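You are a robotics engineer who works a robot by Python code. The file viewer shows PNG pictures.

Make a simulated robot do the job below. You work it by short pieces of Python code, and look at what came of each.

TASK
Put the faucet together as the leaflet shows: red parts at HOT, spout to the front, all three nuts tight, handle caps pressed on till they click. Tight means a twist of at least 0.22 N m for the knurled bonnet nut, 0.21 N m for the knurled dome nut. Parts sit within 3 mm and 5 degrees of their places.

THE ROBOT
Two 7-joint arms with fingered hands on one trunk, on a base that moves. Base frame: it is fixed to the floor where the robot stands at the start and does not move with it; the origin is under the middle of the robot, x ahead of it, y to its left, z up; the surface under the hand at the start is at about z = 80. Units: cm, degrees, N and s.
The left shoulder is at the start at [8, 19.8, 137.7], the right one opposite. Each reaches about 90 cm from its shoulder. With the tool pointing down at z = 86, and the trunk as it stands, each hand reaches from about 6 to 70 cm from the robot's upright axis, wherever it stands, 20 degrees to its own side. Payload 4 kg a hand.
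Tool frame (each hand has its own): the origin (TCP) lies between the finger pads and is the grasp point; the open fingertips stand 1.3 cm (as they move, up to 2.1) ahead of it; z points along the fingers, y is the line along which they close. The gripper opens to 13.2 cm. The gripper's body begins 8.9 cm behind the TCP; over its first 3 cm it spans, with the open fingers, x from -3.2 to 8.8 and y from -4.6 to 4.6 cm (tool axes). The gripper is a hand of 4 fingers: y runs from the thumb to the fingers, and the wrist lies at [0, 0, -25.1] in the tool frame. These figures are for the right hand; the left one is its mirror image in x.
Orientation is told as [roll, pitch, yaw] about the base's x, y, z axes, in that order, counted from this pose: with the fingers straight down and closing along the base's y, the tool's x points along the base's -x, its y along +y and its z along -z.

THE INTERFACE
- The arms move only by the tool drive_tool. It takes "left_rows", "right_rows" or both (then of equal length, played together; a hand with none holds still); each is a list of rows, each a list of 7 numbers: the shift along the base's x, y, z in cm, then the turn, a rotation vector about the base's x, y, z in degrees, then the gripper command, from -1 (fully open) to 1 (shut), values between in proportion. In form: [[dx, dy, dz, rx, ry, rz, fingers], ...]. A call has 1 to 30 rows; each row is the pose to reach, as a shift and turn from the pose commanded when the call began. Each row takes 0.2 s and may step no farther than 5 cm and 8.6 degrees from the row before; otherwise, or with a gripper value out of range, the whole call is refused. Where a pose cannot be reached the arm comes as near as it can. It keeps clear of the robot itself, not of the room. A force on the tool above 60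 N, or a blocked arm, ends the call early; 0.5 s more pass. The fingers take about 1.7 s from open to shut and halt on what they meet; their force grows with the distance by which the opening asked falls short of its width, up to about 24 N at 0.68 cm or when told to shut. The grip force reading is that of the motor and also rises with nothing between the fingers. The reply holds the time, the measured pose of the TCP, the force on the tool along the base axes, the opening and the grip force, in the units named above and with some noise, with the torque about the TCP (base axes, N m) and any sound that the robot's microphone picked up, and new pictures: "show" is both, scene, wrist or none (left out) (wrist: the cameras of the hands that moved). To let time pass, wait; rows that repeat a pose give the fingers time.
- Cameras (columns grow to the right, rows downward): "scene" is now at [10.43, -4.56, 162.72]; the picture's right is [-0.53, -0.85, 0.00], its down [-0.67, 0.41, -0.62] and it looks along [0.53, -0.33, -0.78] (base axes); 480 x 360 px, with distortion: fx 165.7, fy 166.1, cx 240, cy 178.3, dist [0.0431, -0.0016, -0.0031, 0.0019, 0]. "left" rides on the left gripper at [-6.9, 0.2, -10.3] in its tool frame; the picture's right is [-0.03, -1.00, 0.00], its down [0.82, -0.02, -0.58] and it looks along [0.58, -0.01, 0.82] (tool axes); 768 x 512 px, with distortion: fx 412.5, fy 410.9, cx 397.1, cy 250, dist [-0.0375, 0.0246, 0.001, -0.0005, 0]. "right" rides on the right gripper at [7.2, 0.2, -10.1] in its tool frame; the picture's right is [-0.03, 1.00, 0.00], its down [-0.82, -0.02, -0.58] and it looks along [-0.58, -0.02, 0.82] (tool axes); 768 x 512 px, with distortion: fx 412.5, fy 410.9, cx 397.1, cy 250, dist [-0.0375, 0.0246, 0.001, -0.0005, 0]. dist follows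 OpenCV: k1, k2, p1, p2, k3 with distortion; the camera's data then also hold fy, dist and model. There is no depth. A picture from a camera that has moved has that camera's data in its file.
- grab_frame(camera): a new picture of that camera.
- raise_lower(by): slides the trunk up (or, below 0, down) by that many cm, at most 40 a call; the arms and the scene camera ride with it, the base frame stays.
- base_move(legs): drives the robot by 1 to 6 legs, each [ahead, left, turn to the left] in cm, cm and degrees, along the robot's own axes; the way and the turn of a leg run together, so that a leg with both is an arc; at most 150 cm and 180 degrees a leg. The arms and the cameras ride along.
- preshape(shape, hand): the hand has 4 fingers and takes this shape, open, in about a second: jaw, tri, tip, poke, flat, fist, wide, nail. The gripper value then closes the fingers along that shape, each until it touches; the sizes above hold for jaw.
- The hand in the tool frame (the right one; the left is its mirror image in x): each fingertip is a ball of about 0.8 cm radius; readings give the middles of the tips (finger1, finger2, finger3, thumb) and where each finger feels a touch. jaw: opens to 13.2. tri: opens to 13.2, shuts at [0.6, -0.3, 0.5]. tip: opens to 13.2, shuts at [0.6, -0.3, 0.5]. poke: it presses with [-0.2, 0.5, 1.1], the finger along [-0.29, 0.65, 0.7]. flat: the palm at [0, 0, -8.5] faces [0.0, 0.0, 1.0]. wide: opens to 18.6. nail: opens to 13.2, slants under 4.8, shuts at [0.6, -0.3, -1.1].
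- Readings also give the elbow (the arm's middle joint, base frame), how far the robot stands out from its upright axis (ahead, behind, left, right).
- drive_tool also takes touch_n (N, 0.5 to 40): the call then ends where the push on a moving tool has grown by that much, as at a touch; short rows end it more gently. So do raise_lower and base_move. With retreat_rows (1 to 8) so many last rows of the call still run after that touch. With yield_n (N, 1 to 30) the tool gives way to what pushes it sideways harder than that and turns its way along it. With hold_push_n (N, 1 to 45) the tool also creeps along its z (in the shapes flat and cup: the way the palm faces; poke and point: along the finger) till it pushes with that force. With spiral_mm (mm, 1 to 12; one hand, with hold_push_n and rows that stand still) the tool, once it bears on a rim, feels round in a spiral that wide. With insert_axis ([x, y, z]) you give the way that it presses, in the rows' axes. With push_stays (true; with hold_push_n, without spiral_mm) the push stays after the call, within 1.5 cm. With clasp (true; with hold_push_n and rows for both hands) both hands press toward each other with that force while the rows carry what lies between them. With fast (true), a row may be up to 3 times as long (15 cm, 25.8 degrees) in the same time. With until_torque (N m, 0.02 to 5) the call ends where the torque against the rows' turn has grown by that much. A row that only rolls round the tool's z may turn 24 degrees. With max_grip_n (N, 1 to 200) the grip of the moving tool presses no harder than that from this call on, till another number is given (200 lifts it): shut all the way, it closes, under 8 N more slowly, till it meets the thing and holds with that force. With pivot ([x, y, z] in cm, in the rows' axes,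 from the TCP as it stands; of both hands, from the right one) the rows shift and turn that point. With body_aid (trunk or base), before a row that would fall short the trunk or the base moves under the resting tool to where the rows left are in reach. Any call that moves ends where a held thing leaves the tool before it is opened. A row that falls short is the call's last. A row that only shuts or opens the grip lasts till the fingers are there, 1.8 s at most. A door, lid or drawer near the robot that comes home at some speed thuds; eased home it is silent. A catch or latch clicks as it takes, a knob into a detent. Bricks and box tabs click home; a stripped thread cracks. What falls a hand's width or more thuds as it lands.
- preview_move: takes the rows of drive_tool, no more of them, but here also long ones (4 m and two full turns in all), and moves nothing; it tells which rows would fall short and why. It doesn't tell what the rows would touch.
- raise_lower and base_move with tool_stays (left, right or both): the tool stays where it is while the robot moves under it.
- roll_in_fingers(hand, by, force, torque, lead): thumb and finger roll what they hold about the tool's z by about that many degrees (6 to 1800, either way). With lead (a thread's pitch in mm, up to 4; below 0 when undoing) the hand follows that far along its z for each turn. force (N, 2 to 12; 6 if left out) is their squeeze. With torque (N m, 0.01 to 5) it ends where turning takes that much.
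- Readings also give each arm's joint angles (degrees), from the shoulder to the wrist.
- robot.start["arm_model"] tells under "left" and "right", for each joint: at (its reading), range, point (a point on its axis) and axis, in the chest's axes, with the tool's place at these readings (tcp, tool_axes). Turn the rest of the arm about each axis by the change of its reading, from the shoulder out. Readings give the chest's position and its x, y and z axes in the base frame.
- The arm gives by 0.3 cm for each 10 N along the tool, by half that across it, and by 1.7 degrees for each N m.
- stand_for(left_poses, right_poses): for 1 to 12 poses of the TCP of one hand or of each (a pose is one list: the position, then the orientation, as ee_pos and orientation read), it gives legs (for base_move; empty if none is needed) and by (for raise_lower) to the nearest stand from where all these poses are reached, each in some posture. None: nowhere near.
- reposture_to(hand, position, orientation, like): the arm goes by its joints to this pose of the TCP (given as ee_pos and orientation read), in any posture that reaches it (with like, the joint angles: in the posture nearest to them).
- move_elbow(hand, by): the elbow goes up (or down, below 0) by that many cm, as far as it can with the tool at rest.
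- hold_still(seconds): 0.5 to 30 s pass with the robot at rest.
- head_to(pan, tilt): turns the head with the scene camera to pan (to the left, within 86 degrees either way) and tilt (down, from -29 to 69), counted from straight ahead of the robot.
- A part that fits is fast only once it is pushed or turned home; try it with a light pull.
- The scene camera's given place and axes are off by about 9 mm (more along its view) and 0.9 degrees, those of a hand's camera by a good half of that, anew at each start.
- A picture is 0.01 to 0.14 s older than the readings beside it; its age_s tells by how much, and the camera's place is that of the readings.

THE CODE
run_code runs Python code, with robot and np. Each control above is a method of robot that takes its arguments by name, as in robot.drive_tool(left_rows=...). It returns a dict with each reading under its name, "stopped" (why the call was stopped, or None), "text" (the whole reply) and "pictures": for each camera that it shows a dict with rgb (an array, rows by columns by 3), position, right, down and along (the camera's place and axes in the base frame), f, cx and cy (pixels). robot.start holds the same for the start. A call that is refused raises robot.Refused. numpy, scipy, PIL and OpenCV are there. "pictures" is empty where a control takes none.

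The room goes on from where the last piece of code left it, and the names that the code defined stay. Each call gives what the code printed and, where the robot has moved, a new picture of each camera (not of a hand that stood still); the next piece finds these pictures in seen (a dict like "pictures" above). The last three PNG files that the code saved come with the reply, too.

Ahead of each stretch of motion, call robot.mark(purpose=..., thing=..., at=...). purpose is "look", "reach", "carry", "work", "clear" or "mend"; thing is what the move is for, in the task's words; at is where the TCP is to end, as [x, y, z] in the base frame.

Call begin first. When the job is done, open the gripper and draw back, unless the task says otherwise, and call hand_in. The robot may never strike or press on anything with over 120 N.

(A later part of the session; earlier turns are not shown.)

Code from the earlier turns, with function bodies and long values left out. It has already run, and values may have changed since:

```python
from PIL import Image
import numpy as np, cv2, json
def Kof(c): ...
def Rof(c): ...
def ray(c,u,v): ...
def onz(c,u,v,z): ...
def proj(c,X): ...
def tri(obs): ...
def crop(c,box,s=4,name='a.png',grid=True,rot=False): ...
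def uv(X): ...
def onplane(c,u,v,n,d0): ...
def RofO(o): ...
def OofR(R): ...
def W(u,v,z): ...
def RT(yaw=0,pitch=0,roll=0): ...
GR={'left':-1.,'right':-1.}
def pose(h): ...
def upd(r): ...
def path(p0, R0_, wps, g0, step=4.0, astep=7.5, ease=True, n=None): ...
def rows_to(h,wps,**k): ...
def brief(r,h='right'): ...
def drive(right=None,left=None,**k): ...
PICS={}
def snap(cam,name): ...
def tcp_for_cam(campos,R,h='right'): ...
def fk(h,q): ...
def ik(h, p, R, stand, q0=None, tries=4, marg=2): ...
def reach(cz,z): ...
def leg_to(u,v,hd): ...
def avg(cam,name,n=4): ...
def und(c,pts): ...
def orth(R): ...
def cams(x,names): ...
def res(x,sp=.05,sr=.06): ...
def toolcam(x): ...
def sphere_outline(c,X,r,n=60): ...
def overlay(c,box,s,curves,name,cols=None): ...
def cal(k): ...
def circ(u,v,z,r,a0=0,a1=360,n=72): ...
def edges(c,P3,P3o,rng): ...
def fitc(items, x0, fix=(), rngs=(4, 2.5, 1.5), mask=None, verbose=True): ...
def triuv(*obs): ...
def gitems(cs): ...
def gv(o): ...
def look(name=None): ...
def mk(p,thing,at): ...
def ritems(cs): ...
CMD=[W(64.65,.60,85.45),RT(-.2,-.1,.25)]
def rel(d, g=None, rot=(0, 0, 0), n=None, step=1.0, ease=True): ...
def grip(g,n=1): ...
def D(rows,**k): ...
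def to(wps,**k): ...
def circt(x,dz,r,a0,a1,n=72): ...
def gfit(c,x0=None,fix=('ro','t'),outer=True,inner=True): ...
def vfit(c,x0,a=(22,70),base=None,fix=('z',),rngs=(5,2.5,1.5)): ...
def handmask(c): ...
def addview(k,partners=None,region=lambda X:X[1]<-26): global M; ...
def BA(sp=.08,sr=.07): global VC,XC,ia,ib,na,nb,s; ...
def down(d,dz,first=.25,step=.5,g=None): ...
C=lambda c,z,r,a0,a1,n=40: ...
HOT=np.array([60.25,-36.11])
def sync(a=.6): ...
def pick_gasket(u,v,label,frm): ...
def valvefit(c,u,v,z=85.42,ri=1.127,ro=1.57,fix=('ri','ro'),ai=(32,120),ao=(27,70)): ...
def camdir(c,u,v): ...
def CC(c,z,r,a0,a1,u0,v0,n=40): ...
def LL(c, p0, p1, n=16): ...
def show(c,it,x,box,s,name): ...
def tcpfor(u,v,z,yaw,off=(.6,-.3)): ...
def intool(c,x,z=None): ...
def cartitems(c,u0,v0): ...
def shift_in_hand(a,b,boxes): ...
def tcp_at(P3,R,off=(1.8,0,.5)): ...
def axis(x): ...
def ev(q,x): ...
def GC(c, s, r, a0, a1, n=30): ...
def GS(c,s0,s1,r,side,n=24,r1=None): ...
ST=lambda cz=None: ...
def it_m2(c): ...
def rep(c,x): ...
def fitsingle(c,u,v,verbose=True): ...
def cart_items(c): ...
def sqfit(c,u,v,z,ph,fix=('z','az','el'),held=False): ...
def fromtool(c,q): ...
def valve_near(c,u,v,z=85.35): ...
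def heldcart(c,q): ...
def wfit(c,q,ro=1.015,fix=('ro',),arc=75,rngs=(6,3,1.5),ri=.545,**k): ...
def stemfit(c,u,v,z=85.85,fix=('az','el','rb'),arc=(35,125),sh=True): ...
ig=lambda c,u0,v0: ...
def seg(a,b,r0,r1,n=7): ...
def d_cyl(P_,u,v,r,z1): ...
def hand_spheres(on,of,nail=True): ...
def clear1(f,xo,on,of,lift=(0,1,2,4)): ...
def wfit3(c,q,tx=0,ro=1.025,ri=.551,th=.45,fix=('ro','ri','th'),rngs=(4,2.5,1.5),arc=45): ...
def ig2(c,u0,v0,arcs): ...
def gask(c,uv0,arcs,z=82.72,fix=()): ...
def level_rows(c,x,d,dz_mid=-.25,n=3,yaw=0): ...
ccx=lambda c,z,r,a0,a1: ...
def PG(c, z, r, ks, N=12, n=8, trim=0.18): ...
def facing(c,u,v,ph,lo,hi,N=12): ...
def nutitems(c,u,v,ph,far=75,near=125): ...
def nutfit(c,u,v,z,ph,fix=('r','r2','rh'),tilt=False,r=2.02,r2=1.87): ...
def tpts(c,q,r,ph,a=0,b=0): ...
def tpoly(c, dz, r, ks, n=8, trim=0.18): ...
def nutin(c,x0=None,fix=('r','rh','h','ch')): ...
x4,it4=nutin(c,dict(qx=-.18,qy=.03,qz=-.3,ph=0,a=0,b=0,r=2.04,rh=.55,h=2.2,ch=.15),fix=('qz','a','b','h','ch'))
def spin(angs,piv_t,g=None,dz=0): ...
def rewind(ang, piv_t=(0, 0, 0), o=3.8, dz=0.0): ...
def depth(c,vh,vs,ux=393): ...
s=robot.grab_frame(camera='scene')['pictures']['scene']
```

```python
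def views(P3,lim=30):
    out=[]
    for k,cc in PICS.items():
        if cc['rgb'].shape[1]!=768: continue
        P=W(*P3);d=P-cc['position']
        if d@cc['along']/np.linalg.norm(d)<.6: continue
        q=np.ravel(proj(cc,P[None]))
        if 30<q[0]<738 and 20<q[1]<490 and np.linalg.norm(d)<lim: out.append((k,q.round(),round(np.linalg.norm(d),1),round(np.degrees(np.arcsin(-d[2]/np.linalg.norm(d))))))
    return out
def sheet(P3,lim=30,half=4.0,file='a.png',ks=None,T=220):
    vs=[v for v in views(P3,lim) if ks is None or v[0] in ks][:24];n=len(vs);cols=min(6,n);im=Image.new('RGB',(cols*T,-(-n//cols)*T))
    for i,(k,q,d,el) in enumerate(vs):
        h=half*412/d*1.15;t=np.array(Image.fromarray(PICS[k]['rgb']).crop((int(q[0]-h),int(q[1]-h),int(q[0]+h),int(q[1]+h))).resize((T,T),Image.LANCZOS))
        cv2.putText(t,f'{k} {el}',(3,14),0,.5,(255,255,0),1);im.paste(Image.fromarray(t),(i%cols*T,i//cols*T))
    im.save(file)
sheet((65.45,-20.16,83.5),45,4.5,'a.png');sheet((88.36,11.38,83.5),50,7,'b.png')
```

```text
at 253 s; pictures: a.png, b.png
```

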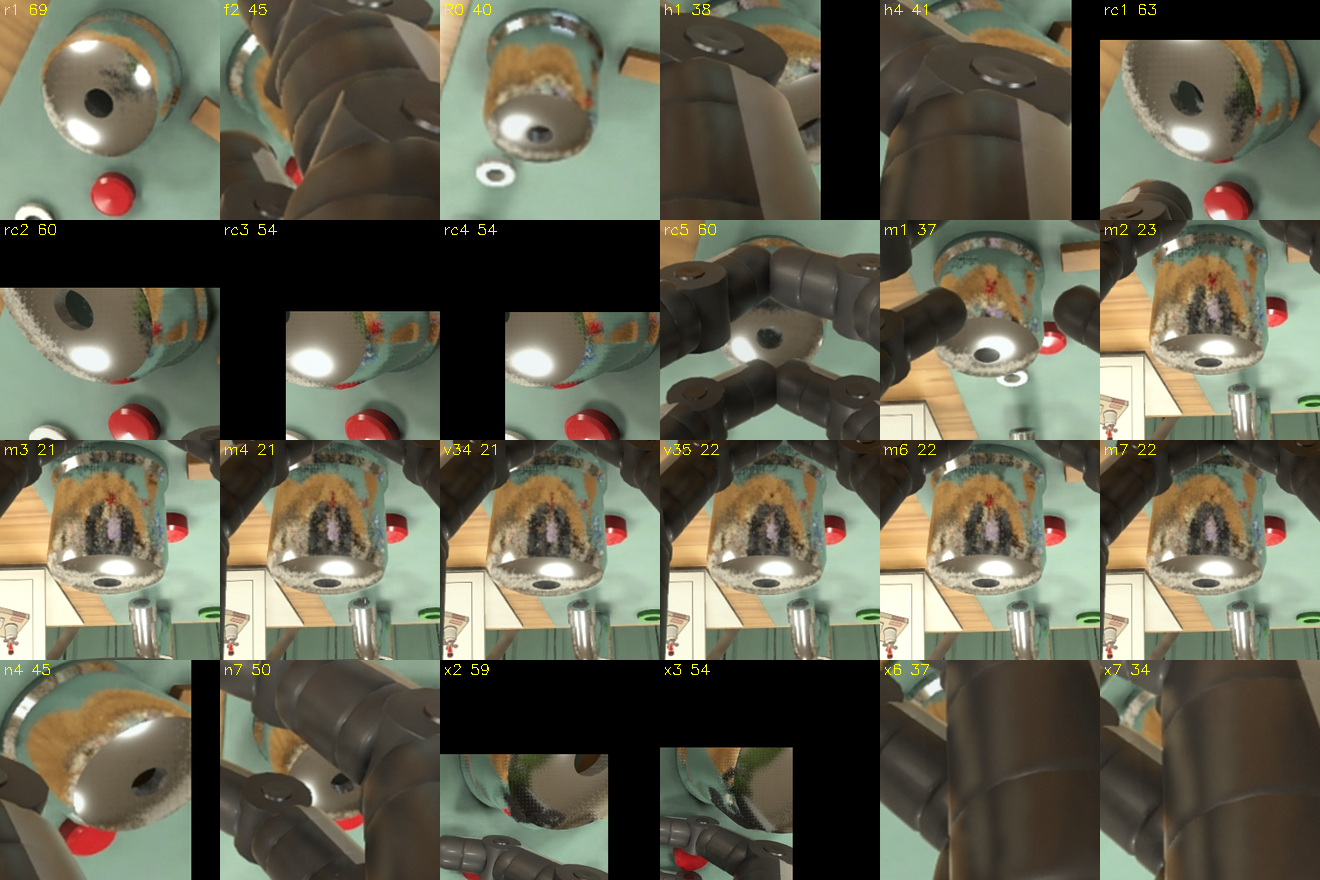

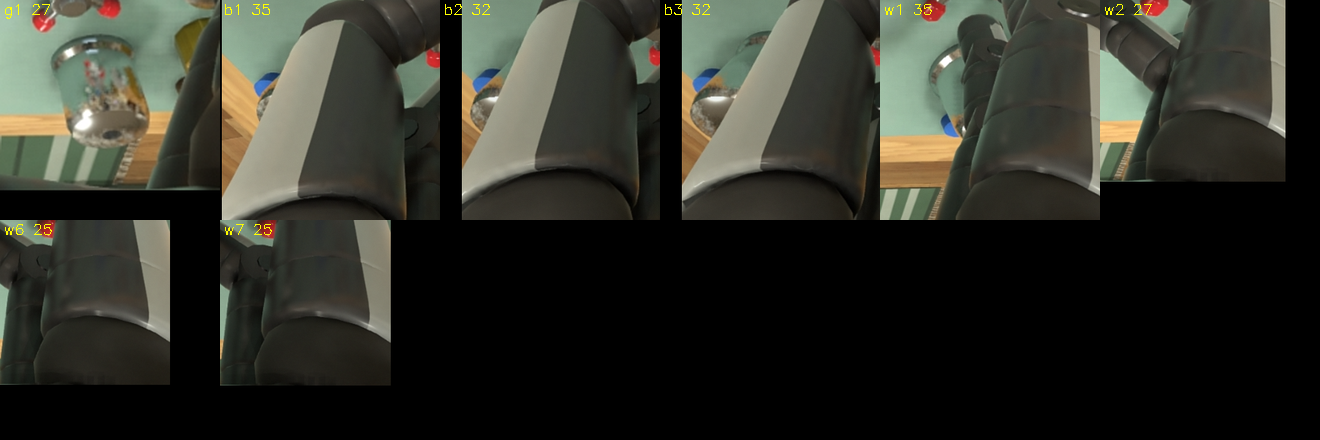

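```python
p0=uv(CMD[0]);R2=RT(-25);g=gv(5.2)
hov=tcp_at((85.9,18.3,96.5),R2,(-1.8,0,0));pre=hov-np.array([2,10.6,-9]);print(hov,pre)
GR['right']=g
wps=[((p0[0],p0[1],91),None,g),((p0[0]+.5,p0[1]+2,95),RT(-85),g),((66,-38,100),RT(-66),g),(pre,R2,g)]
rows=grip(gv(4.2))+to(wps,step=4.4)
GR['right']=1
print(len(rows),robot.preview_move(right_rows=rows)['text']);print(leg_to(15,5.6,38))
```

```text
[84.27 19.06 96.5 ] [ 82.27   8.46 105.5 ]
21 every row is in reach
right fingertips at the last pose, as now bent (base frame): [[80.2, -17.5, 105.1], [82.7, -20.1, 105.0], [80.5, -22.3, 105.1], [77.8, -19.7, 105.1]]
[8.078864787757897, 6.815875107602208, -0.1999999999999993]
at 253 s; pictures: scene
```

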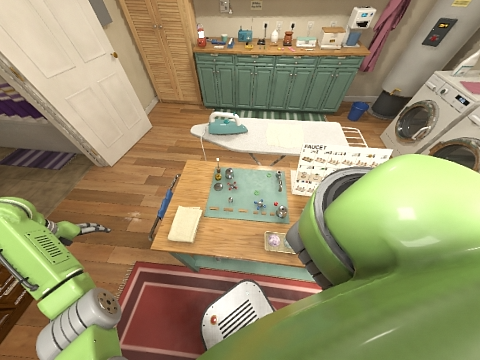

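```python
mk('clear','first bonnet nut',W(p0[0],p0[1],95))
r=D(rows[:4],max_grip_n=10) if False else None
k=4
r=D(rows[:1]+rows[1:k],max_grip_n=10) if False else None
# one flowing call
mk('reach','second bonnet nut',W(*pre))
r=D(rows)
c=look('nb0');Image.fromarray(c['rgb']).save('a.png')
```

```text
t=259.0 right uvz=[ 82.43   8.64 105.6 ] o=[  0.    0.2 -25.7] F=[-0.15 -0.16  0.  ] T=[-0.01, 0.0, 0.02] open=5.23 gf=0.0 stop=None
   read-cmd [0.16 0.18 0.1 ] [ 0.   0.2 -0.7] J [13.0, 37.8, 25.4, 50.7, 117.7, 150.8, 78.2]
at 259 s; pictures: scene, right, a.png
```

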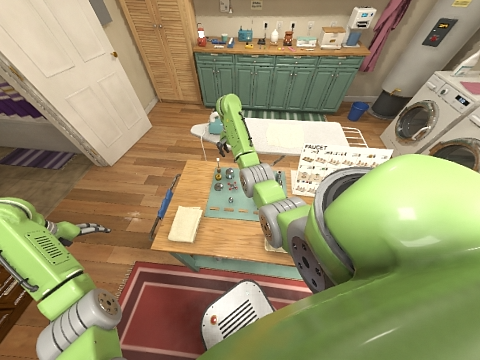

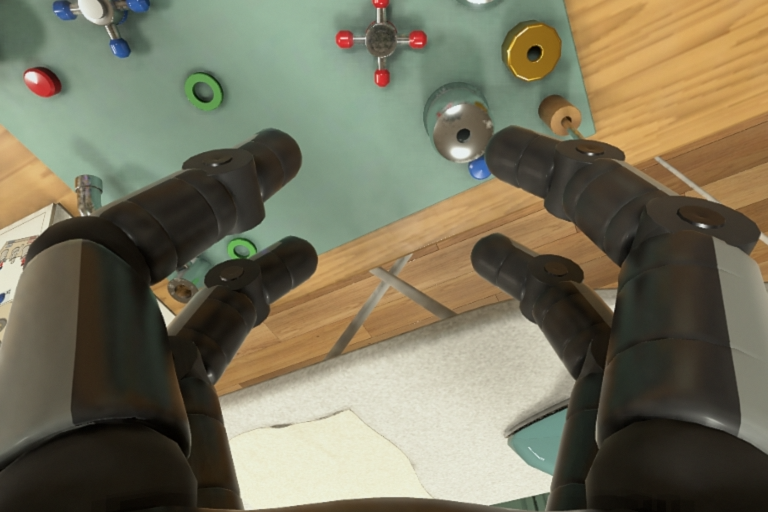

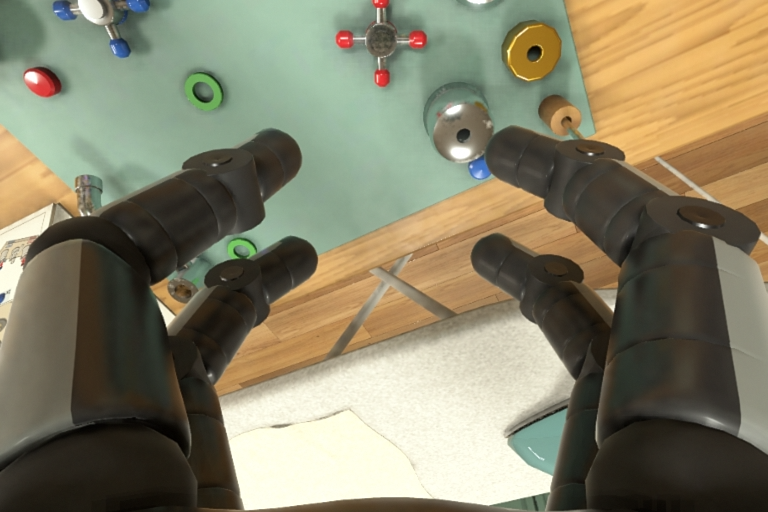

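```python
print('nut',uv(onz(c,535,53,83.05)).round(2),'bell hole',uv(onz(c,463.5,135,85.9)).round(2),'cork top',[uv(onz(c,567,121,z)).round(2) for z in (83,83.5,84)])
print('red handle',uv(onz(c,381,40,82.66)).round(2),'ring2',uv(onz(c,203,92,81.3)).round(2),'ring1',uv(onz(c,241,251,81.3)).round(2),'red cap',uv(onz(c,42,82,81.8)).round(2))
crop(c,(400,0,620,200),5,'a.png')
mk('reach','second bonnet nut',W(*hov))
r=upd(robot.base_move(legs=[[8.08,6.82,0]]));print(r['stopped'],r['robot x, y, heading'],uv(np.array(r['right_ee_pos'])))
sync(1)
c=look('nb1');Image.fromarray(c['rgb']).save('b.png')
```

```text
nut [85.96 18.42 83.05] bell hole [88.37 11.36 85.9 ] cork top [array([92.14, 19.37, 83.  ]), array([91.9 , 19.25, 83.5 ]), array([91.67, 19.13, 84.  ])]
red handle [80.17  8.53 82.66] ring2 [77.21 -6.44 81.3 ] ring1 [ 91.43 -13.82  81.3 ] red cap [ 70.85 -17.11  81.8 ]
None [15.76, 0.52, 18.3] [ 84.7   19.35 105.57]
at 261 s; pictures: scene, right, left, a.png, b.png
```

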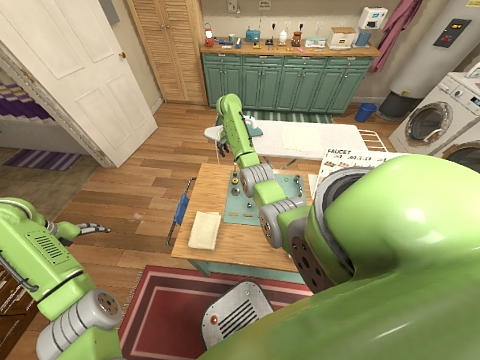

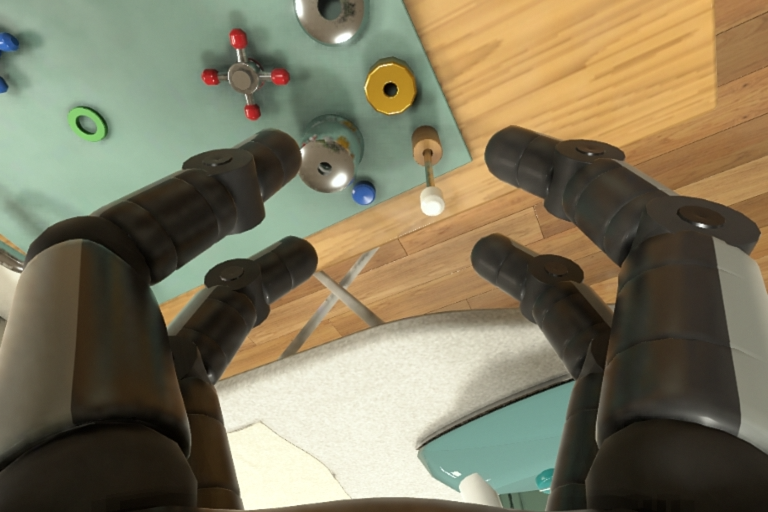

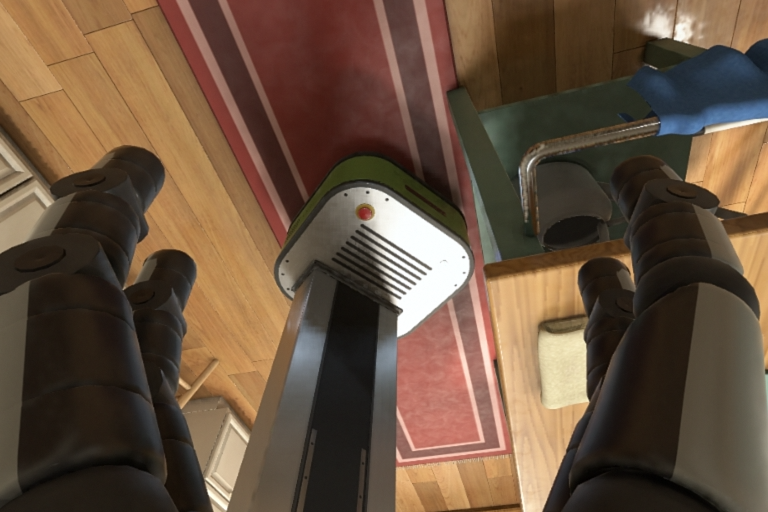

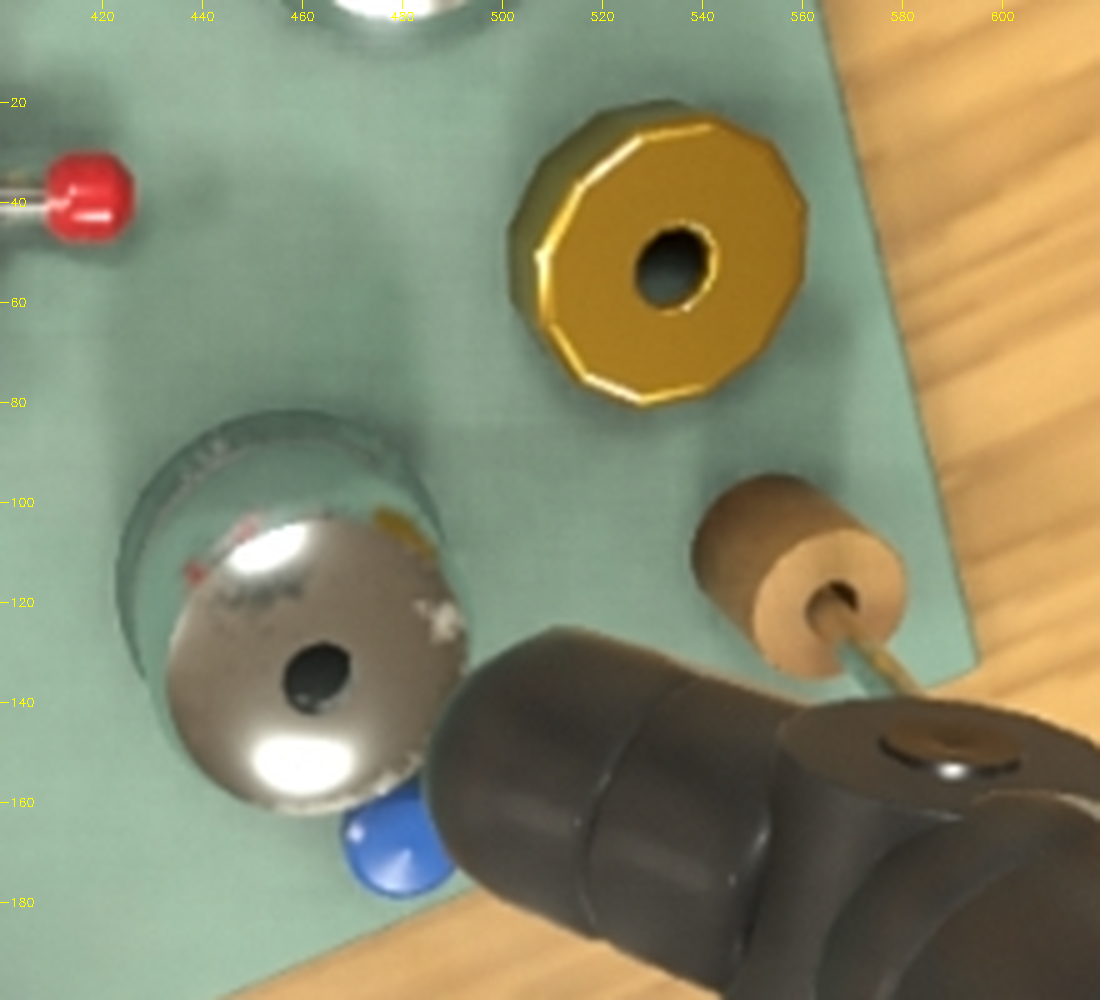

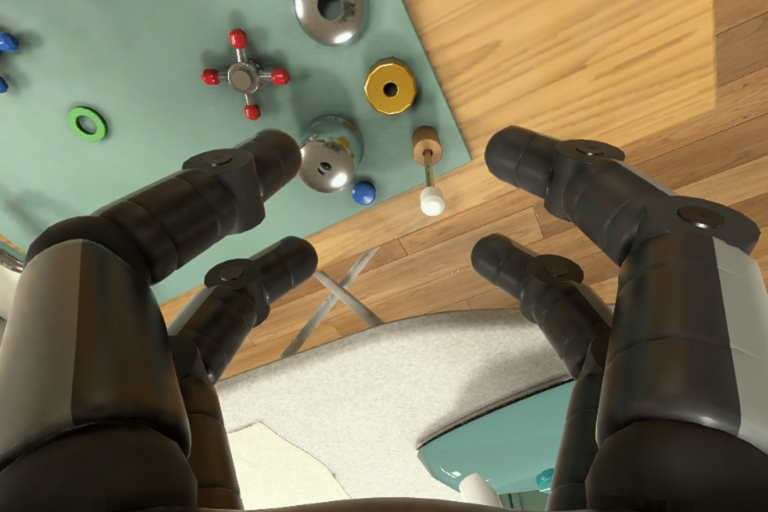

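```python
crop(c,(280,40,480,230),5,'a.png')
r=upd(robot.raise_lower(by=-9));print(r['stopped'],r['chest position'],uv(np.array(r['right_ee_pos'])),r['right_joint angles'])
sync(1)
c=look('nb2');Image.fromarray(c['rgb']).save('b.png');crop(c,(260,40,520,300),4,'c.png')
```

```text
None [16.34, 0.4, 130.53] [84.61 19.1  96.61] [13.0, 38.1, 24.3, 51.6, 117.9, 150.7, 78.4]
at 262 s; pictures: scene, right, left, a.png, b.png, c.png
```

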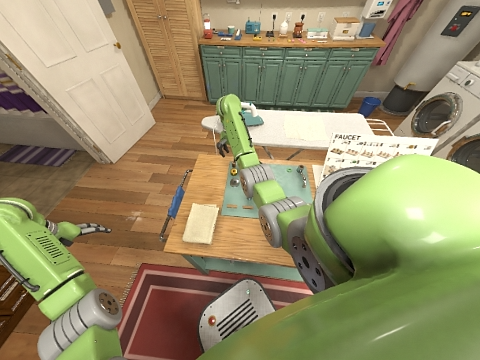

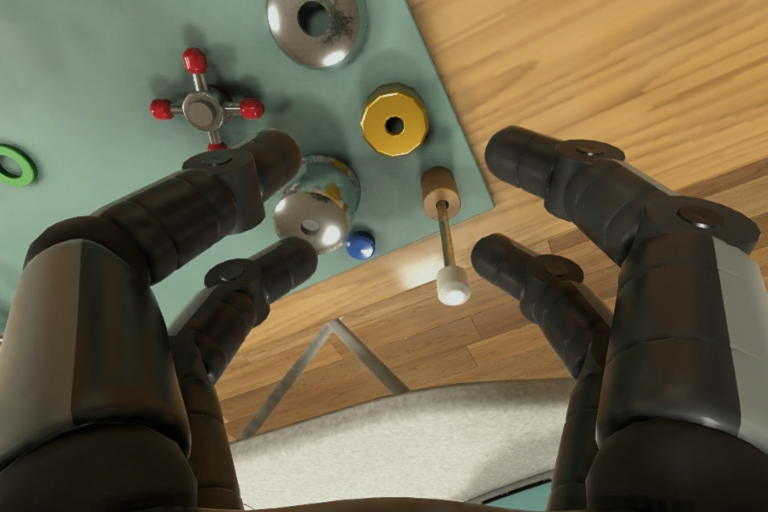

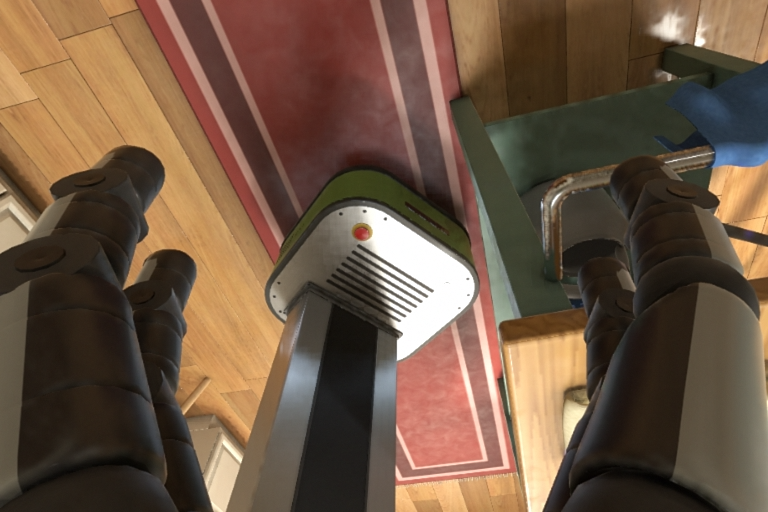

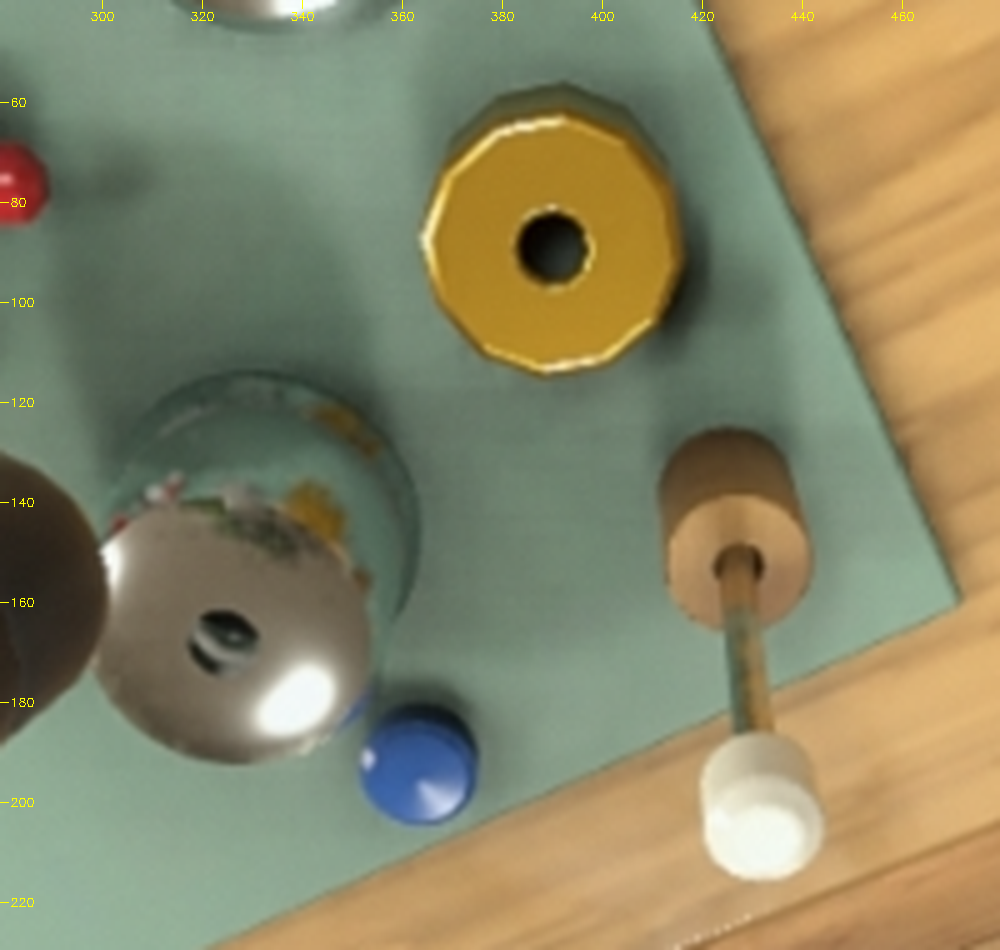

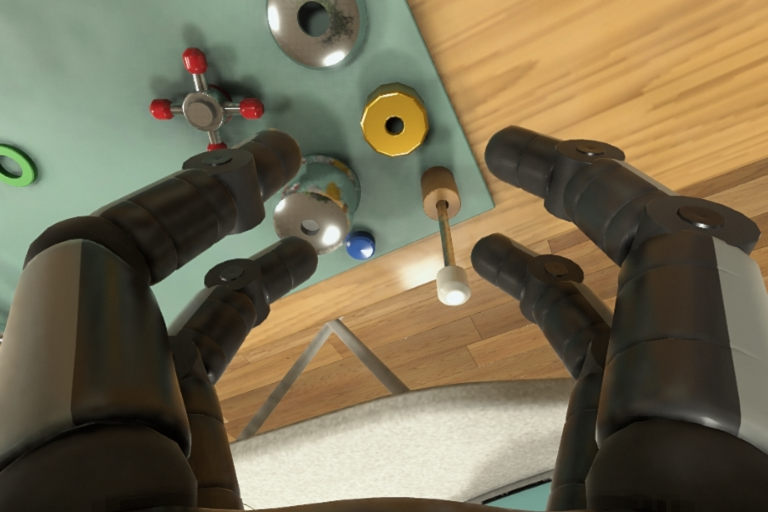

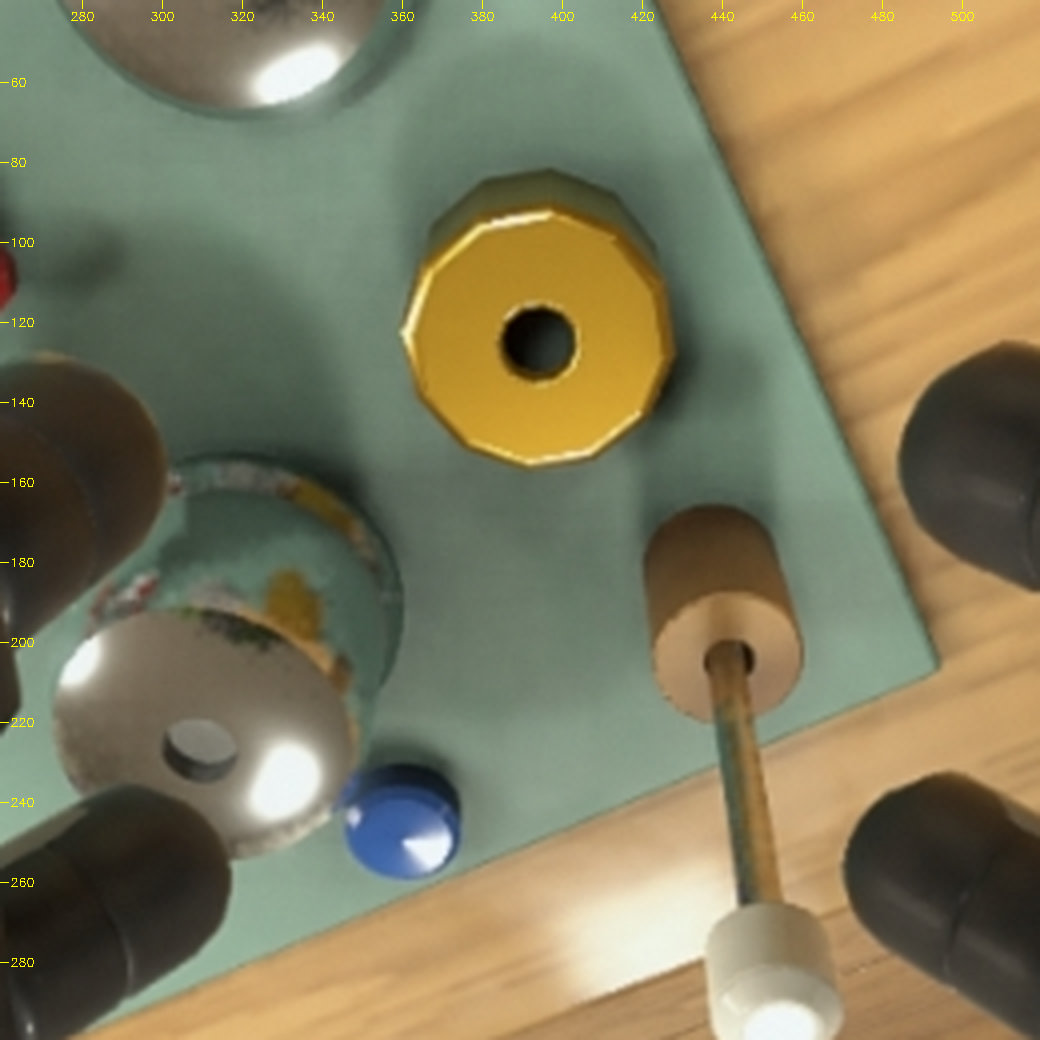

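```python
print('nut',triuv(('nb0',535,53),('nb1',390.3,89.2),('nb2',394.4,125.3)))
print('bell',triuv(('nb0',463,135.3),('nb1',324.4,168),('nb2',309.7,227)))
print('cork',triuv(('nb0',566,121),('nb1',427.3,152.4),('nb2',441.7,204.5)))
print('knob top',triuv(('nb1',432.5,206.5),('nb2',454.5,297)))
print('cap',triuv(('nb0',480,169.5),('nb1',363.2,194.5),('nb2',360.5,247.5)))
print('nut z83.05',uv(onz(c,394.4,125.3,83.05)),uv(onz(cal('nb1'),390.3,89.2,83.05)))
print('bell85.9',uv(onz(c,309.7,227,85.9)),'cork', uv(onz(c,441.7,204.5,84)))
xn=fitc(nutitems(c,85.96,18.4,-20),dict(u=uv(onz(c,394.4,125.3,83.05))[0],v=uv(onz(c,394.4,125.3,83.05))[1],z=83.05,r=2.047,h=2.2,ph=-29),fix=('r','h'),rngs=(3,2,1.5))
```

```text
[86.04 18.43 82.97] [array([0.1, 0.8]), array([ 0.5, -0.7]), array([-0.9, -0.1])]
nut [86.04 18.43 82.97]
[88.53 11.31 85.76] [array([0.4, 1.1]), array([ 0.2, -0.3]), array([-0.9, -0.9])]
bell [88.53 11.31 85.76]
[91.58 19.01 84.26] [array([0.4, 0.7]), array([ 0.5, -0.3]), array([-1.1, -0.5])]
cork [91.58 19.01 84.26]
[91.64 18.73 93.01] [array([ 1. , -0.2]), array([-1.3,  0.3])]
knob top [91.64 18.73 93.01]
[93.98 11.52 81.16] [array([0.1, 0.2]), array([ 0.4, -0. ]), array([-0.7, -0.3])]
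cap [93.98 11.52 81.16]
nut z83.05 [86.04 18.49 83.05] [86.05 18.38 83.05]
bell85.9 [88.55 11.4  85.9 ] cork [91.78 19.03 84.  ]
{'u': 86.082, 'v': 18.459, 'z': 82.786, 'r': 2.047, 'h': 2.2, 'ph': -31.805} n 72 med 0.23
at 262 s; pictures: none, as the robot has not moved
```

```python
NB=np.array([86.05,18.47]);RODP=np.array([91.62,18.85]);B2=np.array([88.53,11.35])
def clear(tcp,R,o,obs,nail=False,on=None):
    S,rad=hand_spheres(o if on is None else on,o,nail)
    box=np.array([(x,y,z) for x in (-3.2,-1,2,5,8.8) for y in np.linspace(-3.2,3.2,5) for z in (-8.9,-10,-12,-14)])
    S=np.r_[S,box];rad=np.r_[rad,np.zeros(len(box))]
    P=np.array([uv(W(*tcp)+R@q) for q in S])
    return {k:round(float((d_cyl(P,*v)-rad).min()),2) for k,v in obs.items()}
obs=dict(knob=(91.65,18.75,.85,93.0),bell=(*B2,2.48,85.5),cork=(91.58,19.01,1.15,84.3),fl=(79.2,17.1,2.75,82.4))
for yaw in (-40,-32,-28,-24,-15):
    R=RT(yaw);t=tcp_at((*NB,82.85),R,(-.2,0,0));print(yaw,clear(t,R,3.6,obs))
```

```text
-40 {'knob': 0.32, 'bell': 1.37, 'cork': 0.22, 'fl': -0.01}
-32 {'knob': 0.75, 'bell': 0.76, 'cork': 0.76, 'fl': 0.11}
-28 {'knob': 0.98, 'bell': 0.47, 'cork': 1.01, 'fl': 0.21}
-24 {'knob': 1.22, 'bell': 0.21, 'cork': 1.24, 'fl': 0.34}
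-15 {'knob': 1.49, 'bell': -0.29, 'cork': 1.69, 'fl': 0.7}
at 262 s; pictures: none, as the robot has not moved
```

```python
R2=RT(-31);g=gv(3.6);t=tcp_at((*NB,87.0),R2,(-.2,0.05,0));print(t)
mk('reach','second bonnet nut',W(t[0],t[1],82.85))
r=D(to([((t[0],t[1],92.5),R2,g),(t,R2,g)],step=2.2))
c=look('nb3');Image.fromarray(c['rgb']).save('a.png')
xb,itb=nutin(c,dict(x4,qx=-.2,qy=.05,qz=3.95,ph=0),fix=('a','b','h','ch','r','rh'));show(c,itb,xb,(310,80,490,240),5,'b.png')
```

```text
[85.85 18.53 87.  ]
t=264.1 right uvz=[85.89 18.48 86.93] o=[ -0.2   0.1 -30.9] F=[0.15 0.16 0.6 ] T=[0.0, 0.01, 0.01] open=3.54 gf=0.1 stop=None
   read-cmd [ 0.04 -0.05 -0.07] [-0.2  0.1  0.1] J [14.0, 43.3, 6.0, 51.6, 135.8, 125.6, 100.8]
{'qx': -0.253, 'qy': 0.039, 'qz': 4.172, 'ph': 1.262, 'a': 0, 'b': 0, 'r': 2.047, 'rh': 0.57, 'h': 2.2, 'ch': 0.15} n 141 med 0.19
at 264 s; pictures: scene, right, a.png, b.png
```

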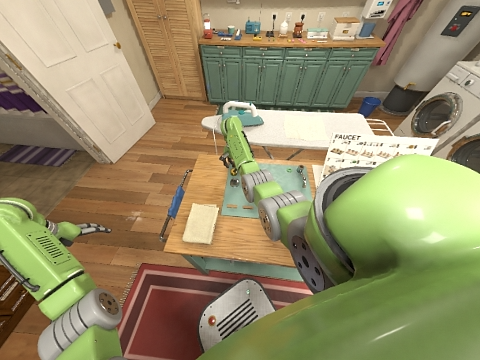

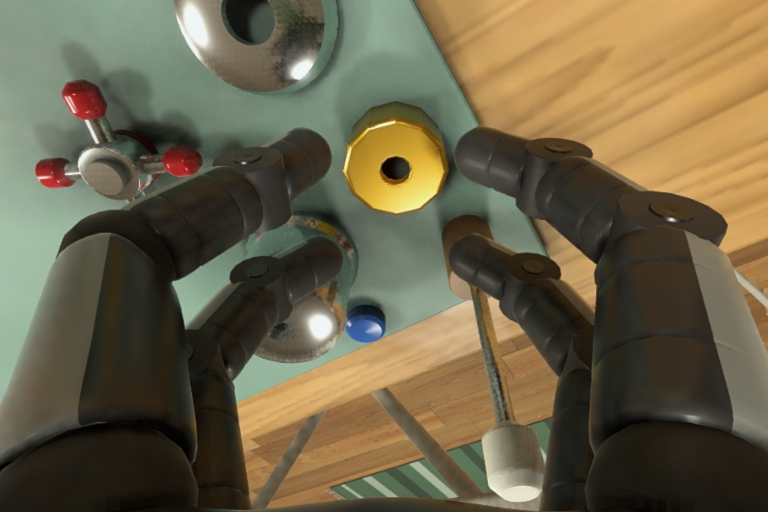

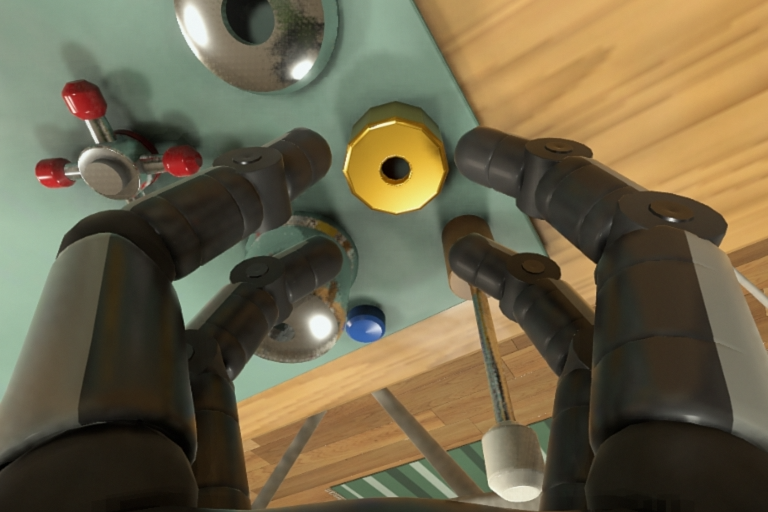

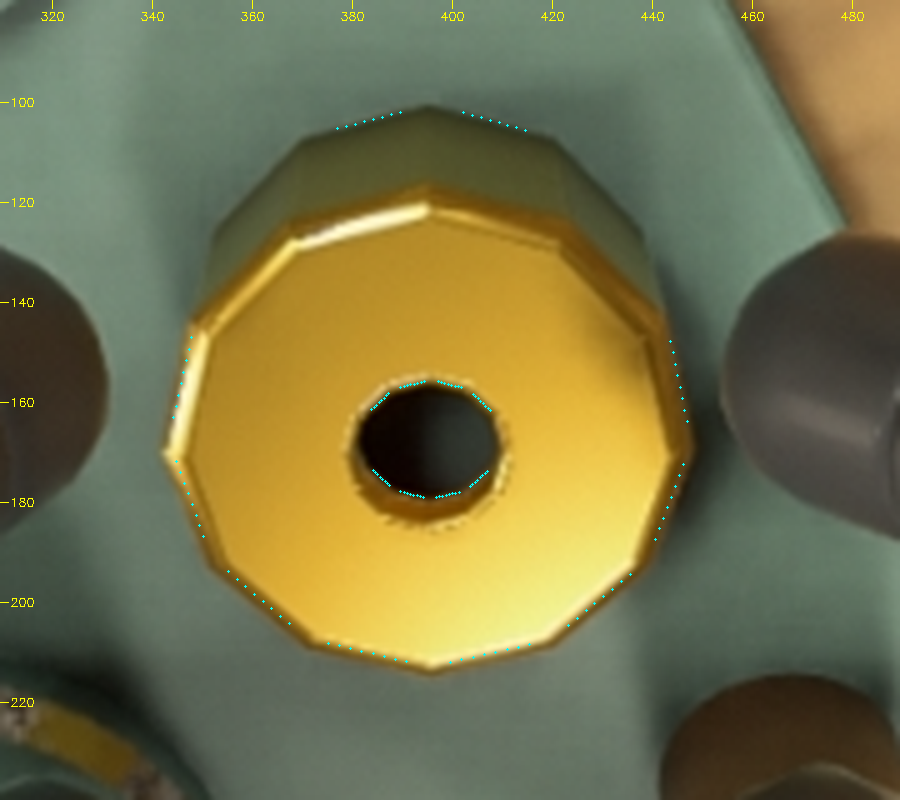

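```python
r=D(down((0,0),4.15,first=.4,step=.55),touch_n=2)
if not r['stopped']:
    r=D(grip(1,1),max_grip_n=10);print(r['right_fingertips'])
c=look('nb4');Image.fromarray(c['rgb']).save('a.png')
```

```text
t=266.3 right uvz=[85.82 18.4  82.75] o=[ -0.2   0.1 -30.9] F=[ 0.67  1.09 -0.1 ] T=[-0.01, -0.01, -0.03] open=3.54 gf=0.1 stop=None
   read-cmd [-0.03 -0.13 -0.1 ] [-0.2  0.1  0.1] J [14.0, 45.2, 0.9, 47.7, 142.0, 114.8, 107.0]
t=268.5 right uvz=[85.86 18.51 82.81] o=[ -0.2   0.1 -30.9] F=[-0.55  0.33  0.  ] T=[-0.01, 0.0, -0.03] open=1.9 gf=9.4 stop=None
   read-cmd [ 0.   -0.02 -0.04] [-0.2  0.1  0.1] J [13.9, 45.1, 1.0, 47.8, 141.9, 115.0, 106.9]
    right_touch: [[1.49, 1.15, 0.45], [-1.4, 1.58, 0.48], [-1.46, -1.4, 0.54], [1.52, -1.14, 0.55]]
[[1.78, 1.62, 0.49], [-1.87, 2.04, 0.5], [-1.79, -1.85, 0.49], [1.93, -1.46, 0.54]]
at 269 s; pictures: scene, right, a.png
```

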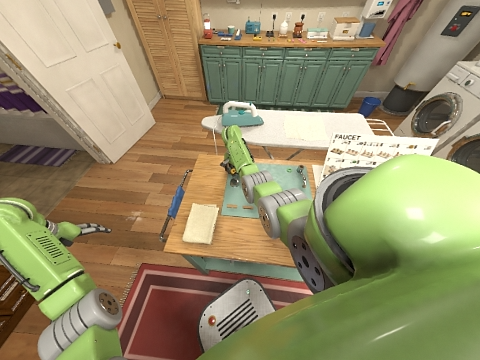

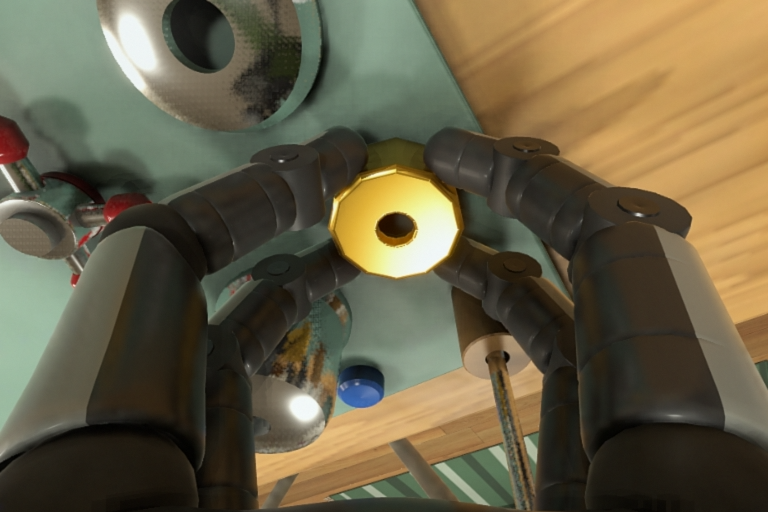

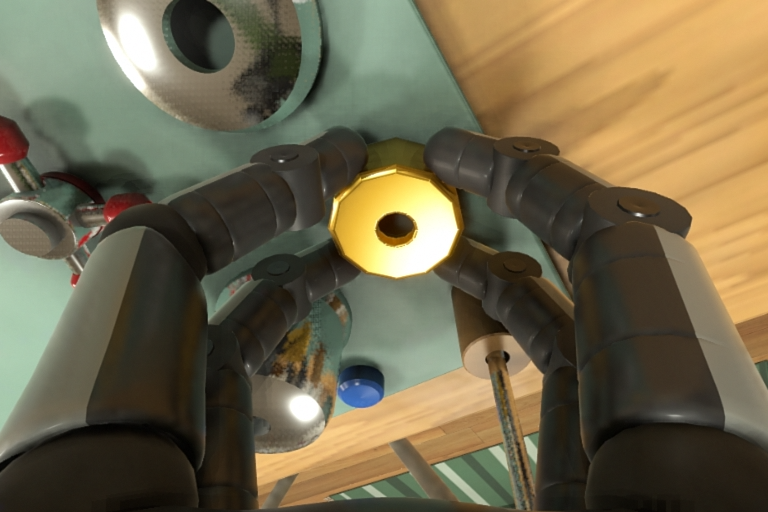

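```python
R1=RT(138);pe=tcp_at((HOT[0],HOT[1],93.2),R1,(-.18,.05,0));p0=uv(CMD[0])
wps=[((p0[0]-.2,p0[1]+.1,p0[2]+2.5),None),((p0[0]-1.6,p0[1]+.3,89.5),RT(-29)),((80,12,93.5),RT(-10)),((71,-9,94.4),RT(62)),((pe[0]+1.2,pe[1]+3,94.2),RT(128)),(pe,R1)]
rows=to(wps,step=3.5,astep=8)
pv=robot.preview_move(right_rows=rows)['text'];print(len(rows),pv)
if pv.startswith('every'):
    mk('carry','second bonnet nut',W(HOT[0],HOT[1],87))
    r=D(rows);c=look('nb5');crop(c,(300,20,500,300),4,'b.png');print(r['right_fingertips'])
```

```text
25 every row is in reach
right fingertips at the last pose, as now bent (base frame): [[44.0, -56.9, 92.6], [42.0, -53.9, 92.7], [45.3, -52.1, 92.6], [46.8, -55.5, 92.6]]
t=274.0 right uvz=[ 60.5  -36.18  93.23] o=[ -0.1  -0.2 138. ] F=[ 0.7  -0.17 -0.6 ] T=[-0.02, 0.02, -0.03] open=1.92 gf=10.4 stop=None
   read-cmd [0.09 0.01 0.03] [-0.1 -0.2 -0. ] J [87.2, -20.7, 93.2, 35.0, 127.7, 137.8, -149.6]
    right_touch: [[1.59, 1.23, 0.36], [-1.4, 1.48, 0.48], [-1.51, -1.48, 0.51], [1.46, -1.12, 0.44]]
[[1.7, 1.6, 0.39], [-1.76, 1.87, 0.48], [-1.79, -1.85, 0.49], [1.92, -1.47, 0.34]]
at 274 s; pictures: scene, right, b.png
```

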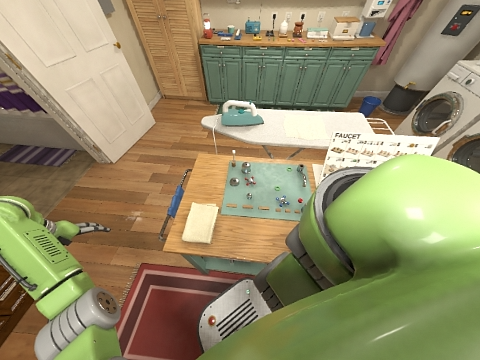

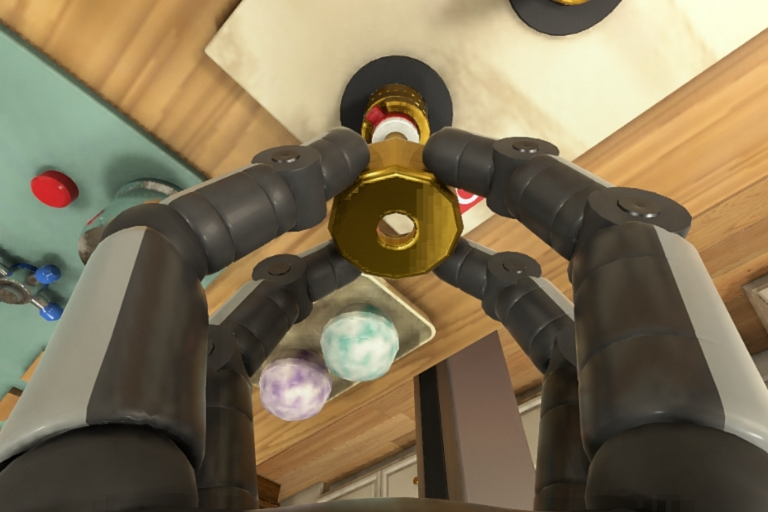

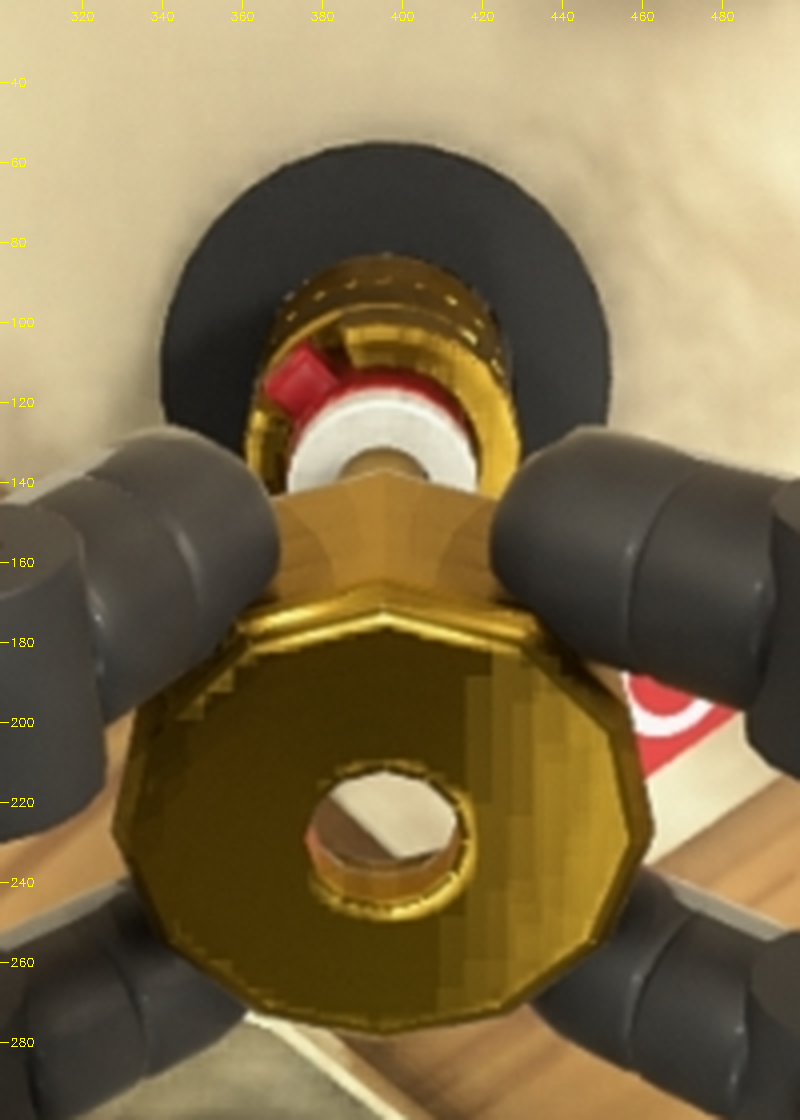

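```python
xb,itb=nutin(c,dict(x4),fix=('qz','a','b','h','ch','r','rh'))
g=gask(c,HOT,[(80,280)]);print(intool(c,g,90.15),intool(c,g,85))
zv=g['z']+2.6
itv=[CC(c,'z','rv',100,140,*HOT[:2]),CC(c,'z','rv',220,260,*HOT[:2]),CC(c,'z+1.05-.25','rw',110,250,*HOT[:2]),CC(c,'z+1.05',.5,130,230,*HOT[:2])]
xv=fitc(itv,dict(u=g['u'],v=g['v'],z=zv,rv=1.57,rw=1.04),fix=('z',),rngs=(3,2,1.5));print(intool(c,xv,90.15),intool(c,xv,85))
show(c,itv,xv,(340,70,450,160),9,'a.png')
```

```text
{'qx': -0.187, 'qy': 0.021, 'qz': -0.3, 'ph': 0.11, 'a': 0, 'b': 0, 'r': 2.047, 'rh': 0.57, 'h': 2.2, 'ch': 0.15} n 128 med 0.17
{'u': 60.477, 'v': -35.976, 'z': 82.946} n 40 med 0.02
[-0.14  0.07  3.03] [-0.11  0.08  8.18]
{'u': 60.549, 'v': -35.977, 'z': 85.546, 'rv': 1.543, 'rw': 1.043} n 155 med 0.04
[-0.08  0.02  3.03] [-0.05  0.03  8.18]
at 274 s; pictures: a.png
```

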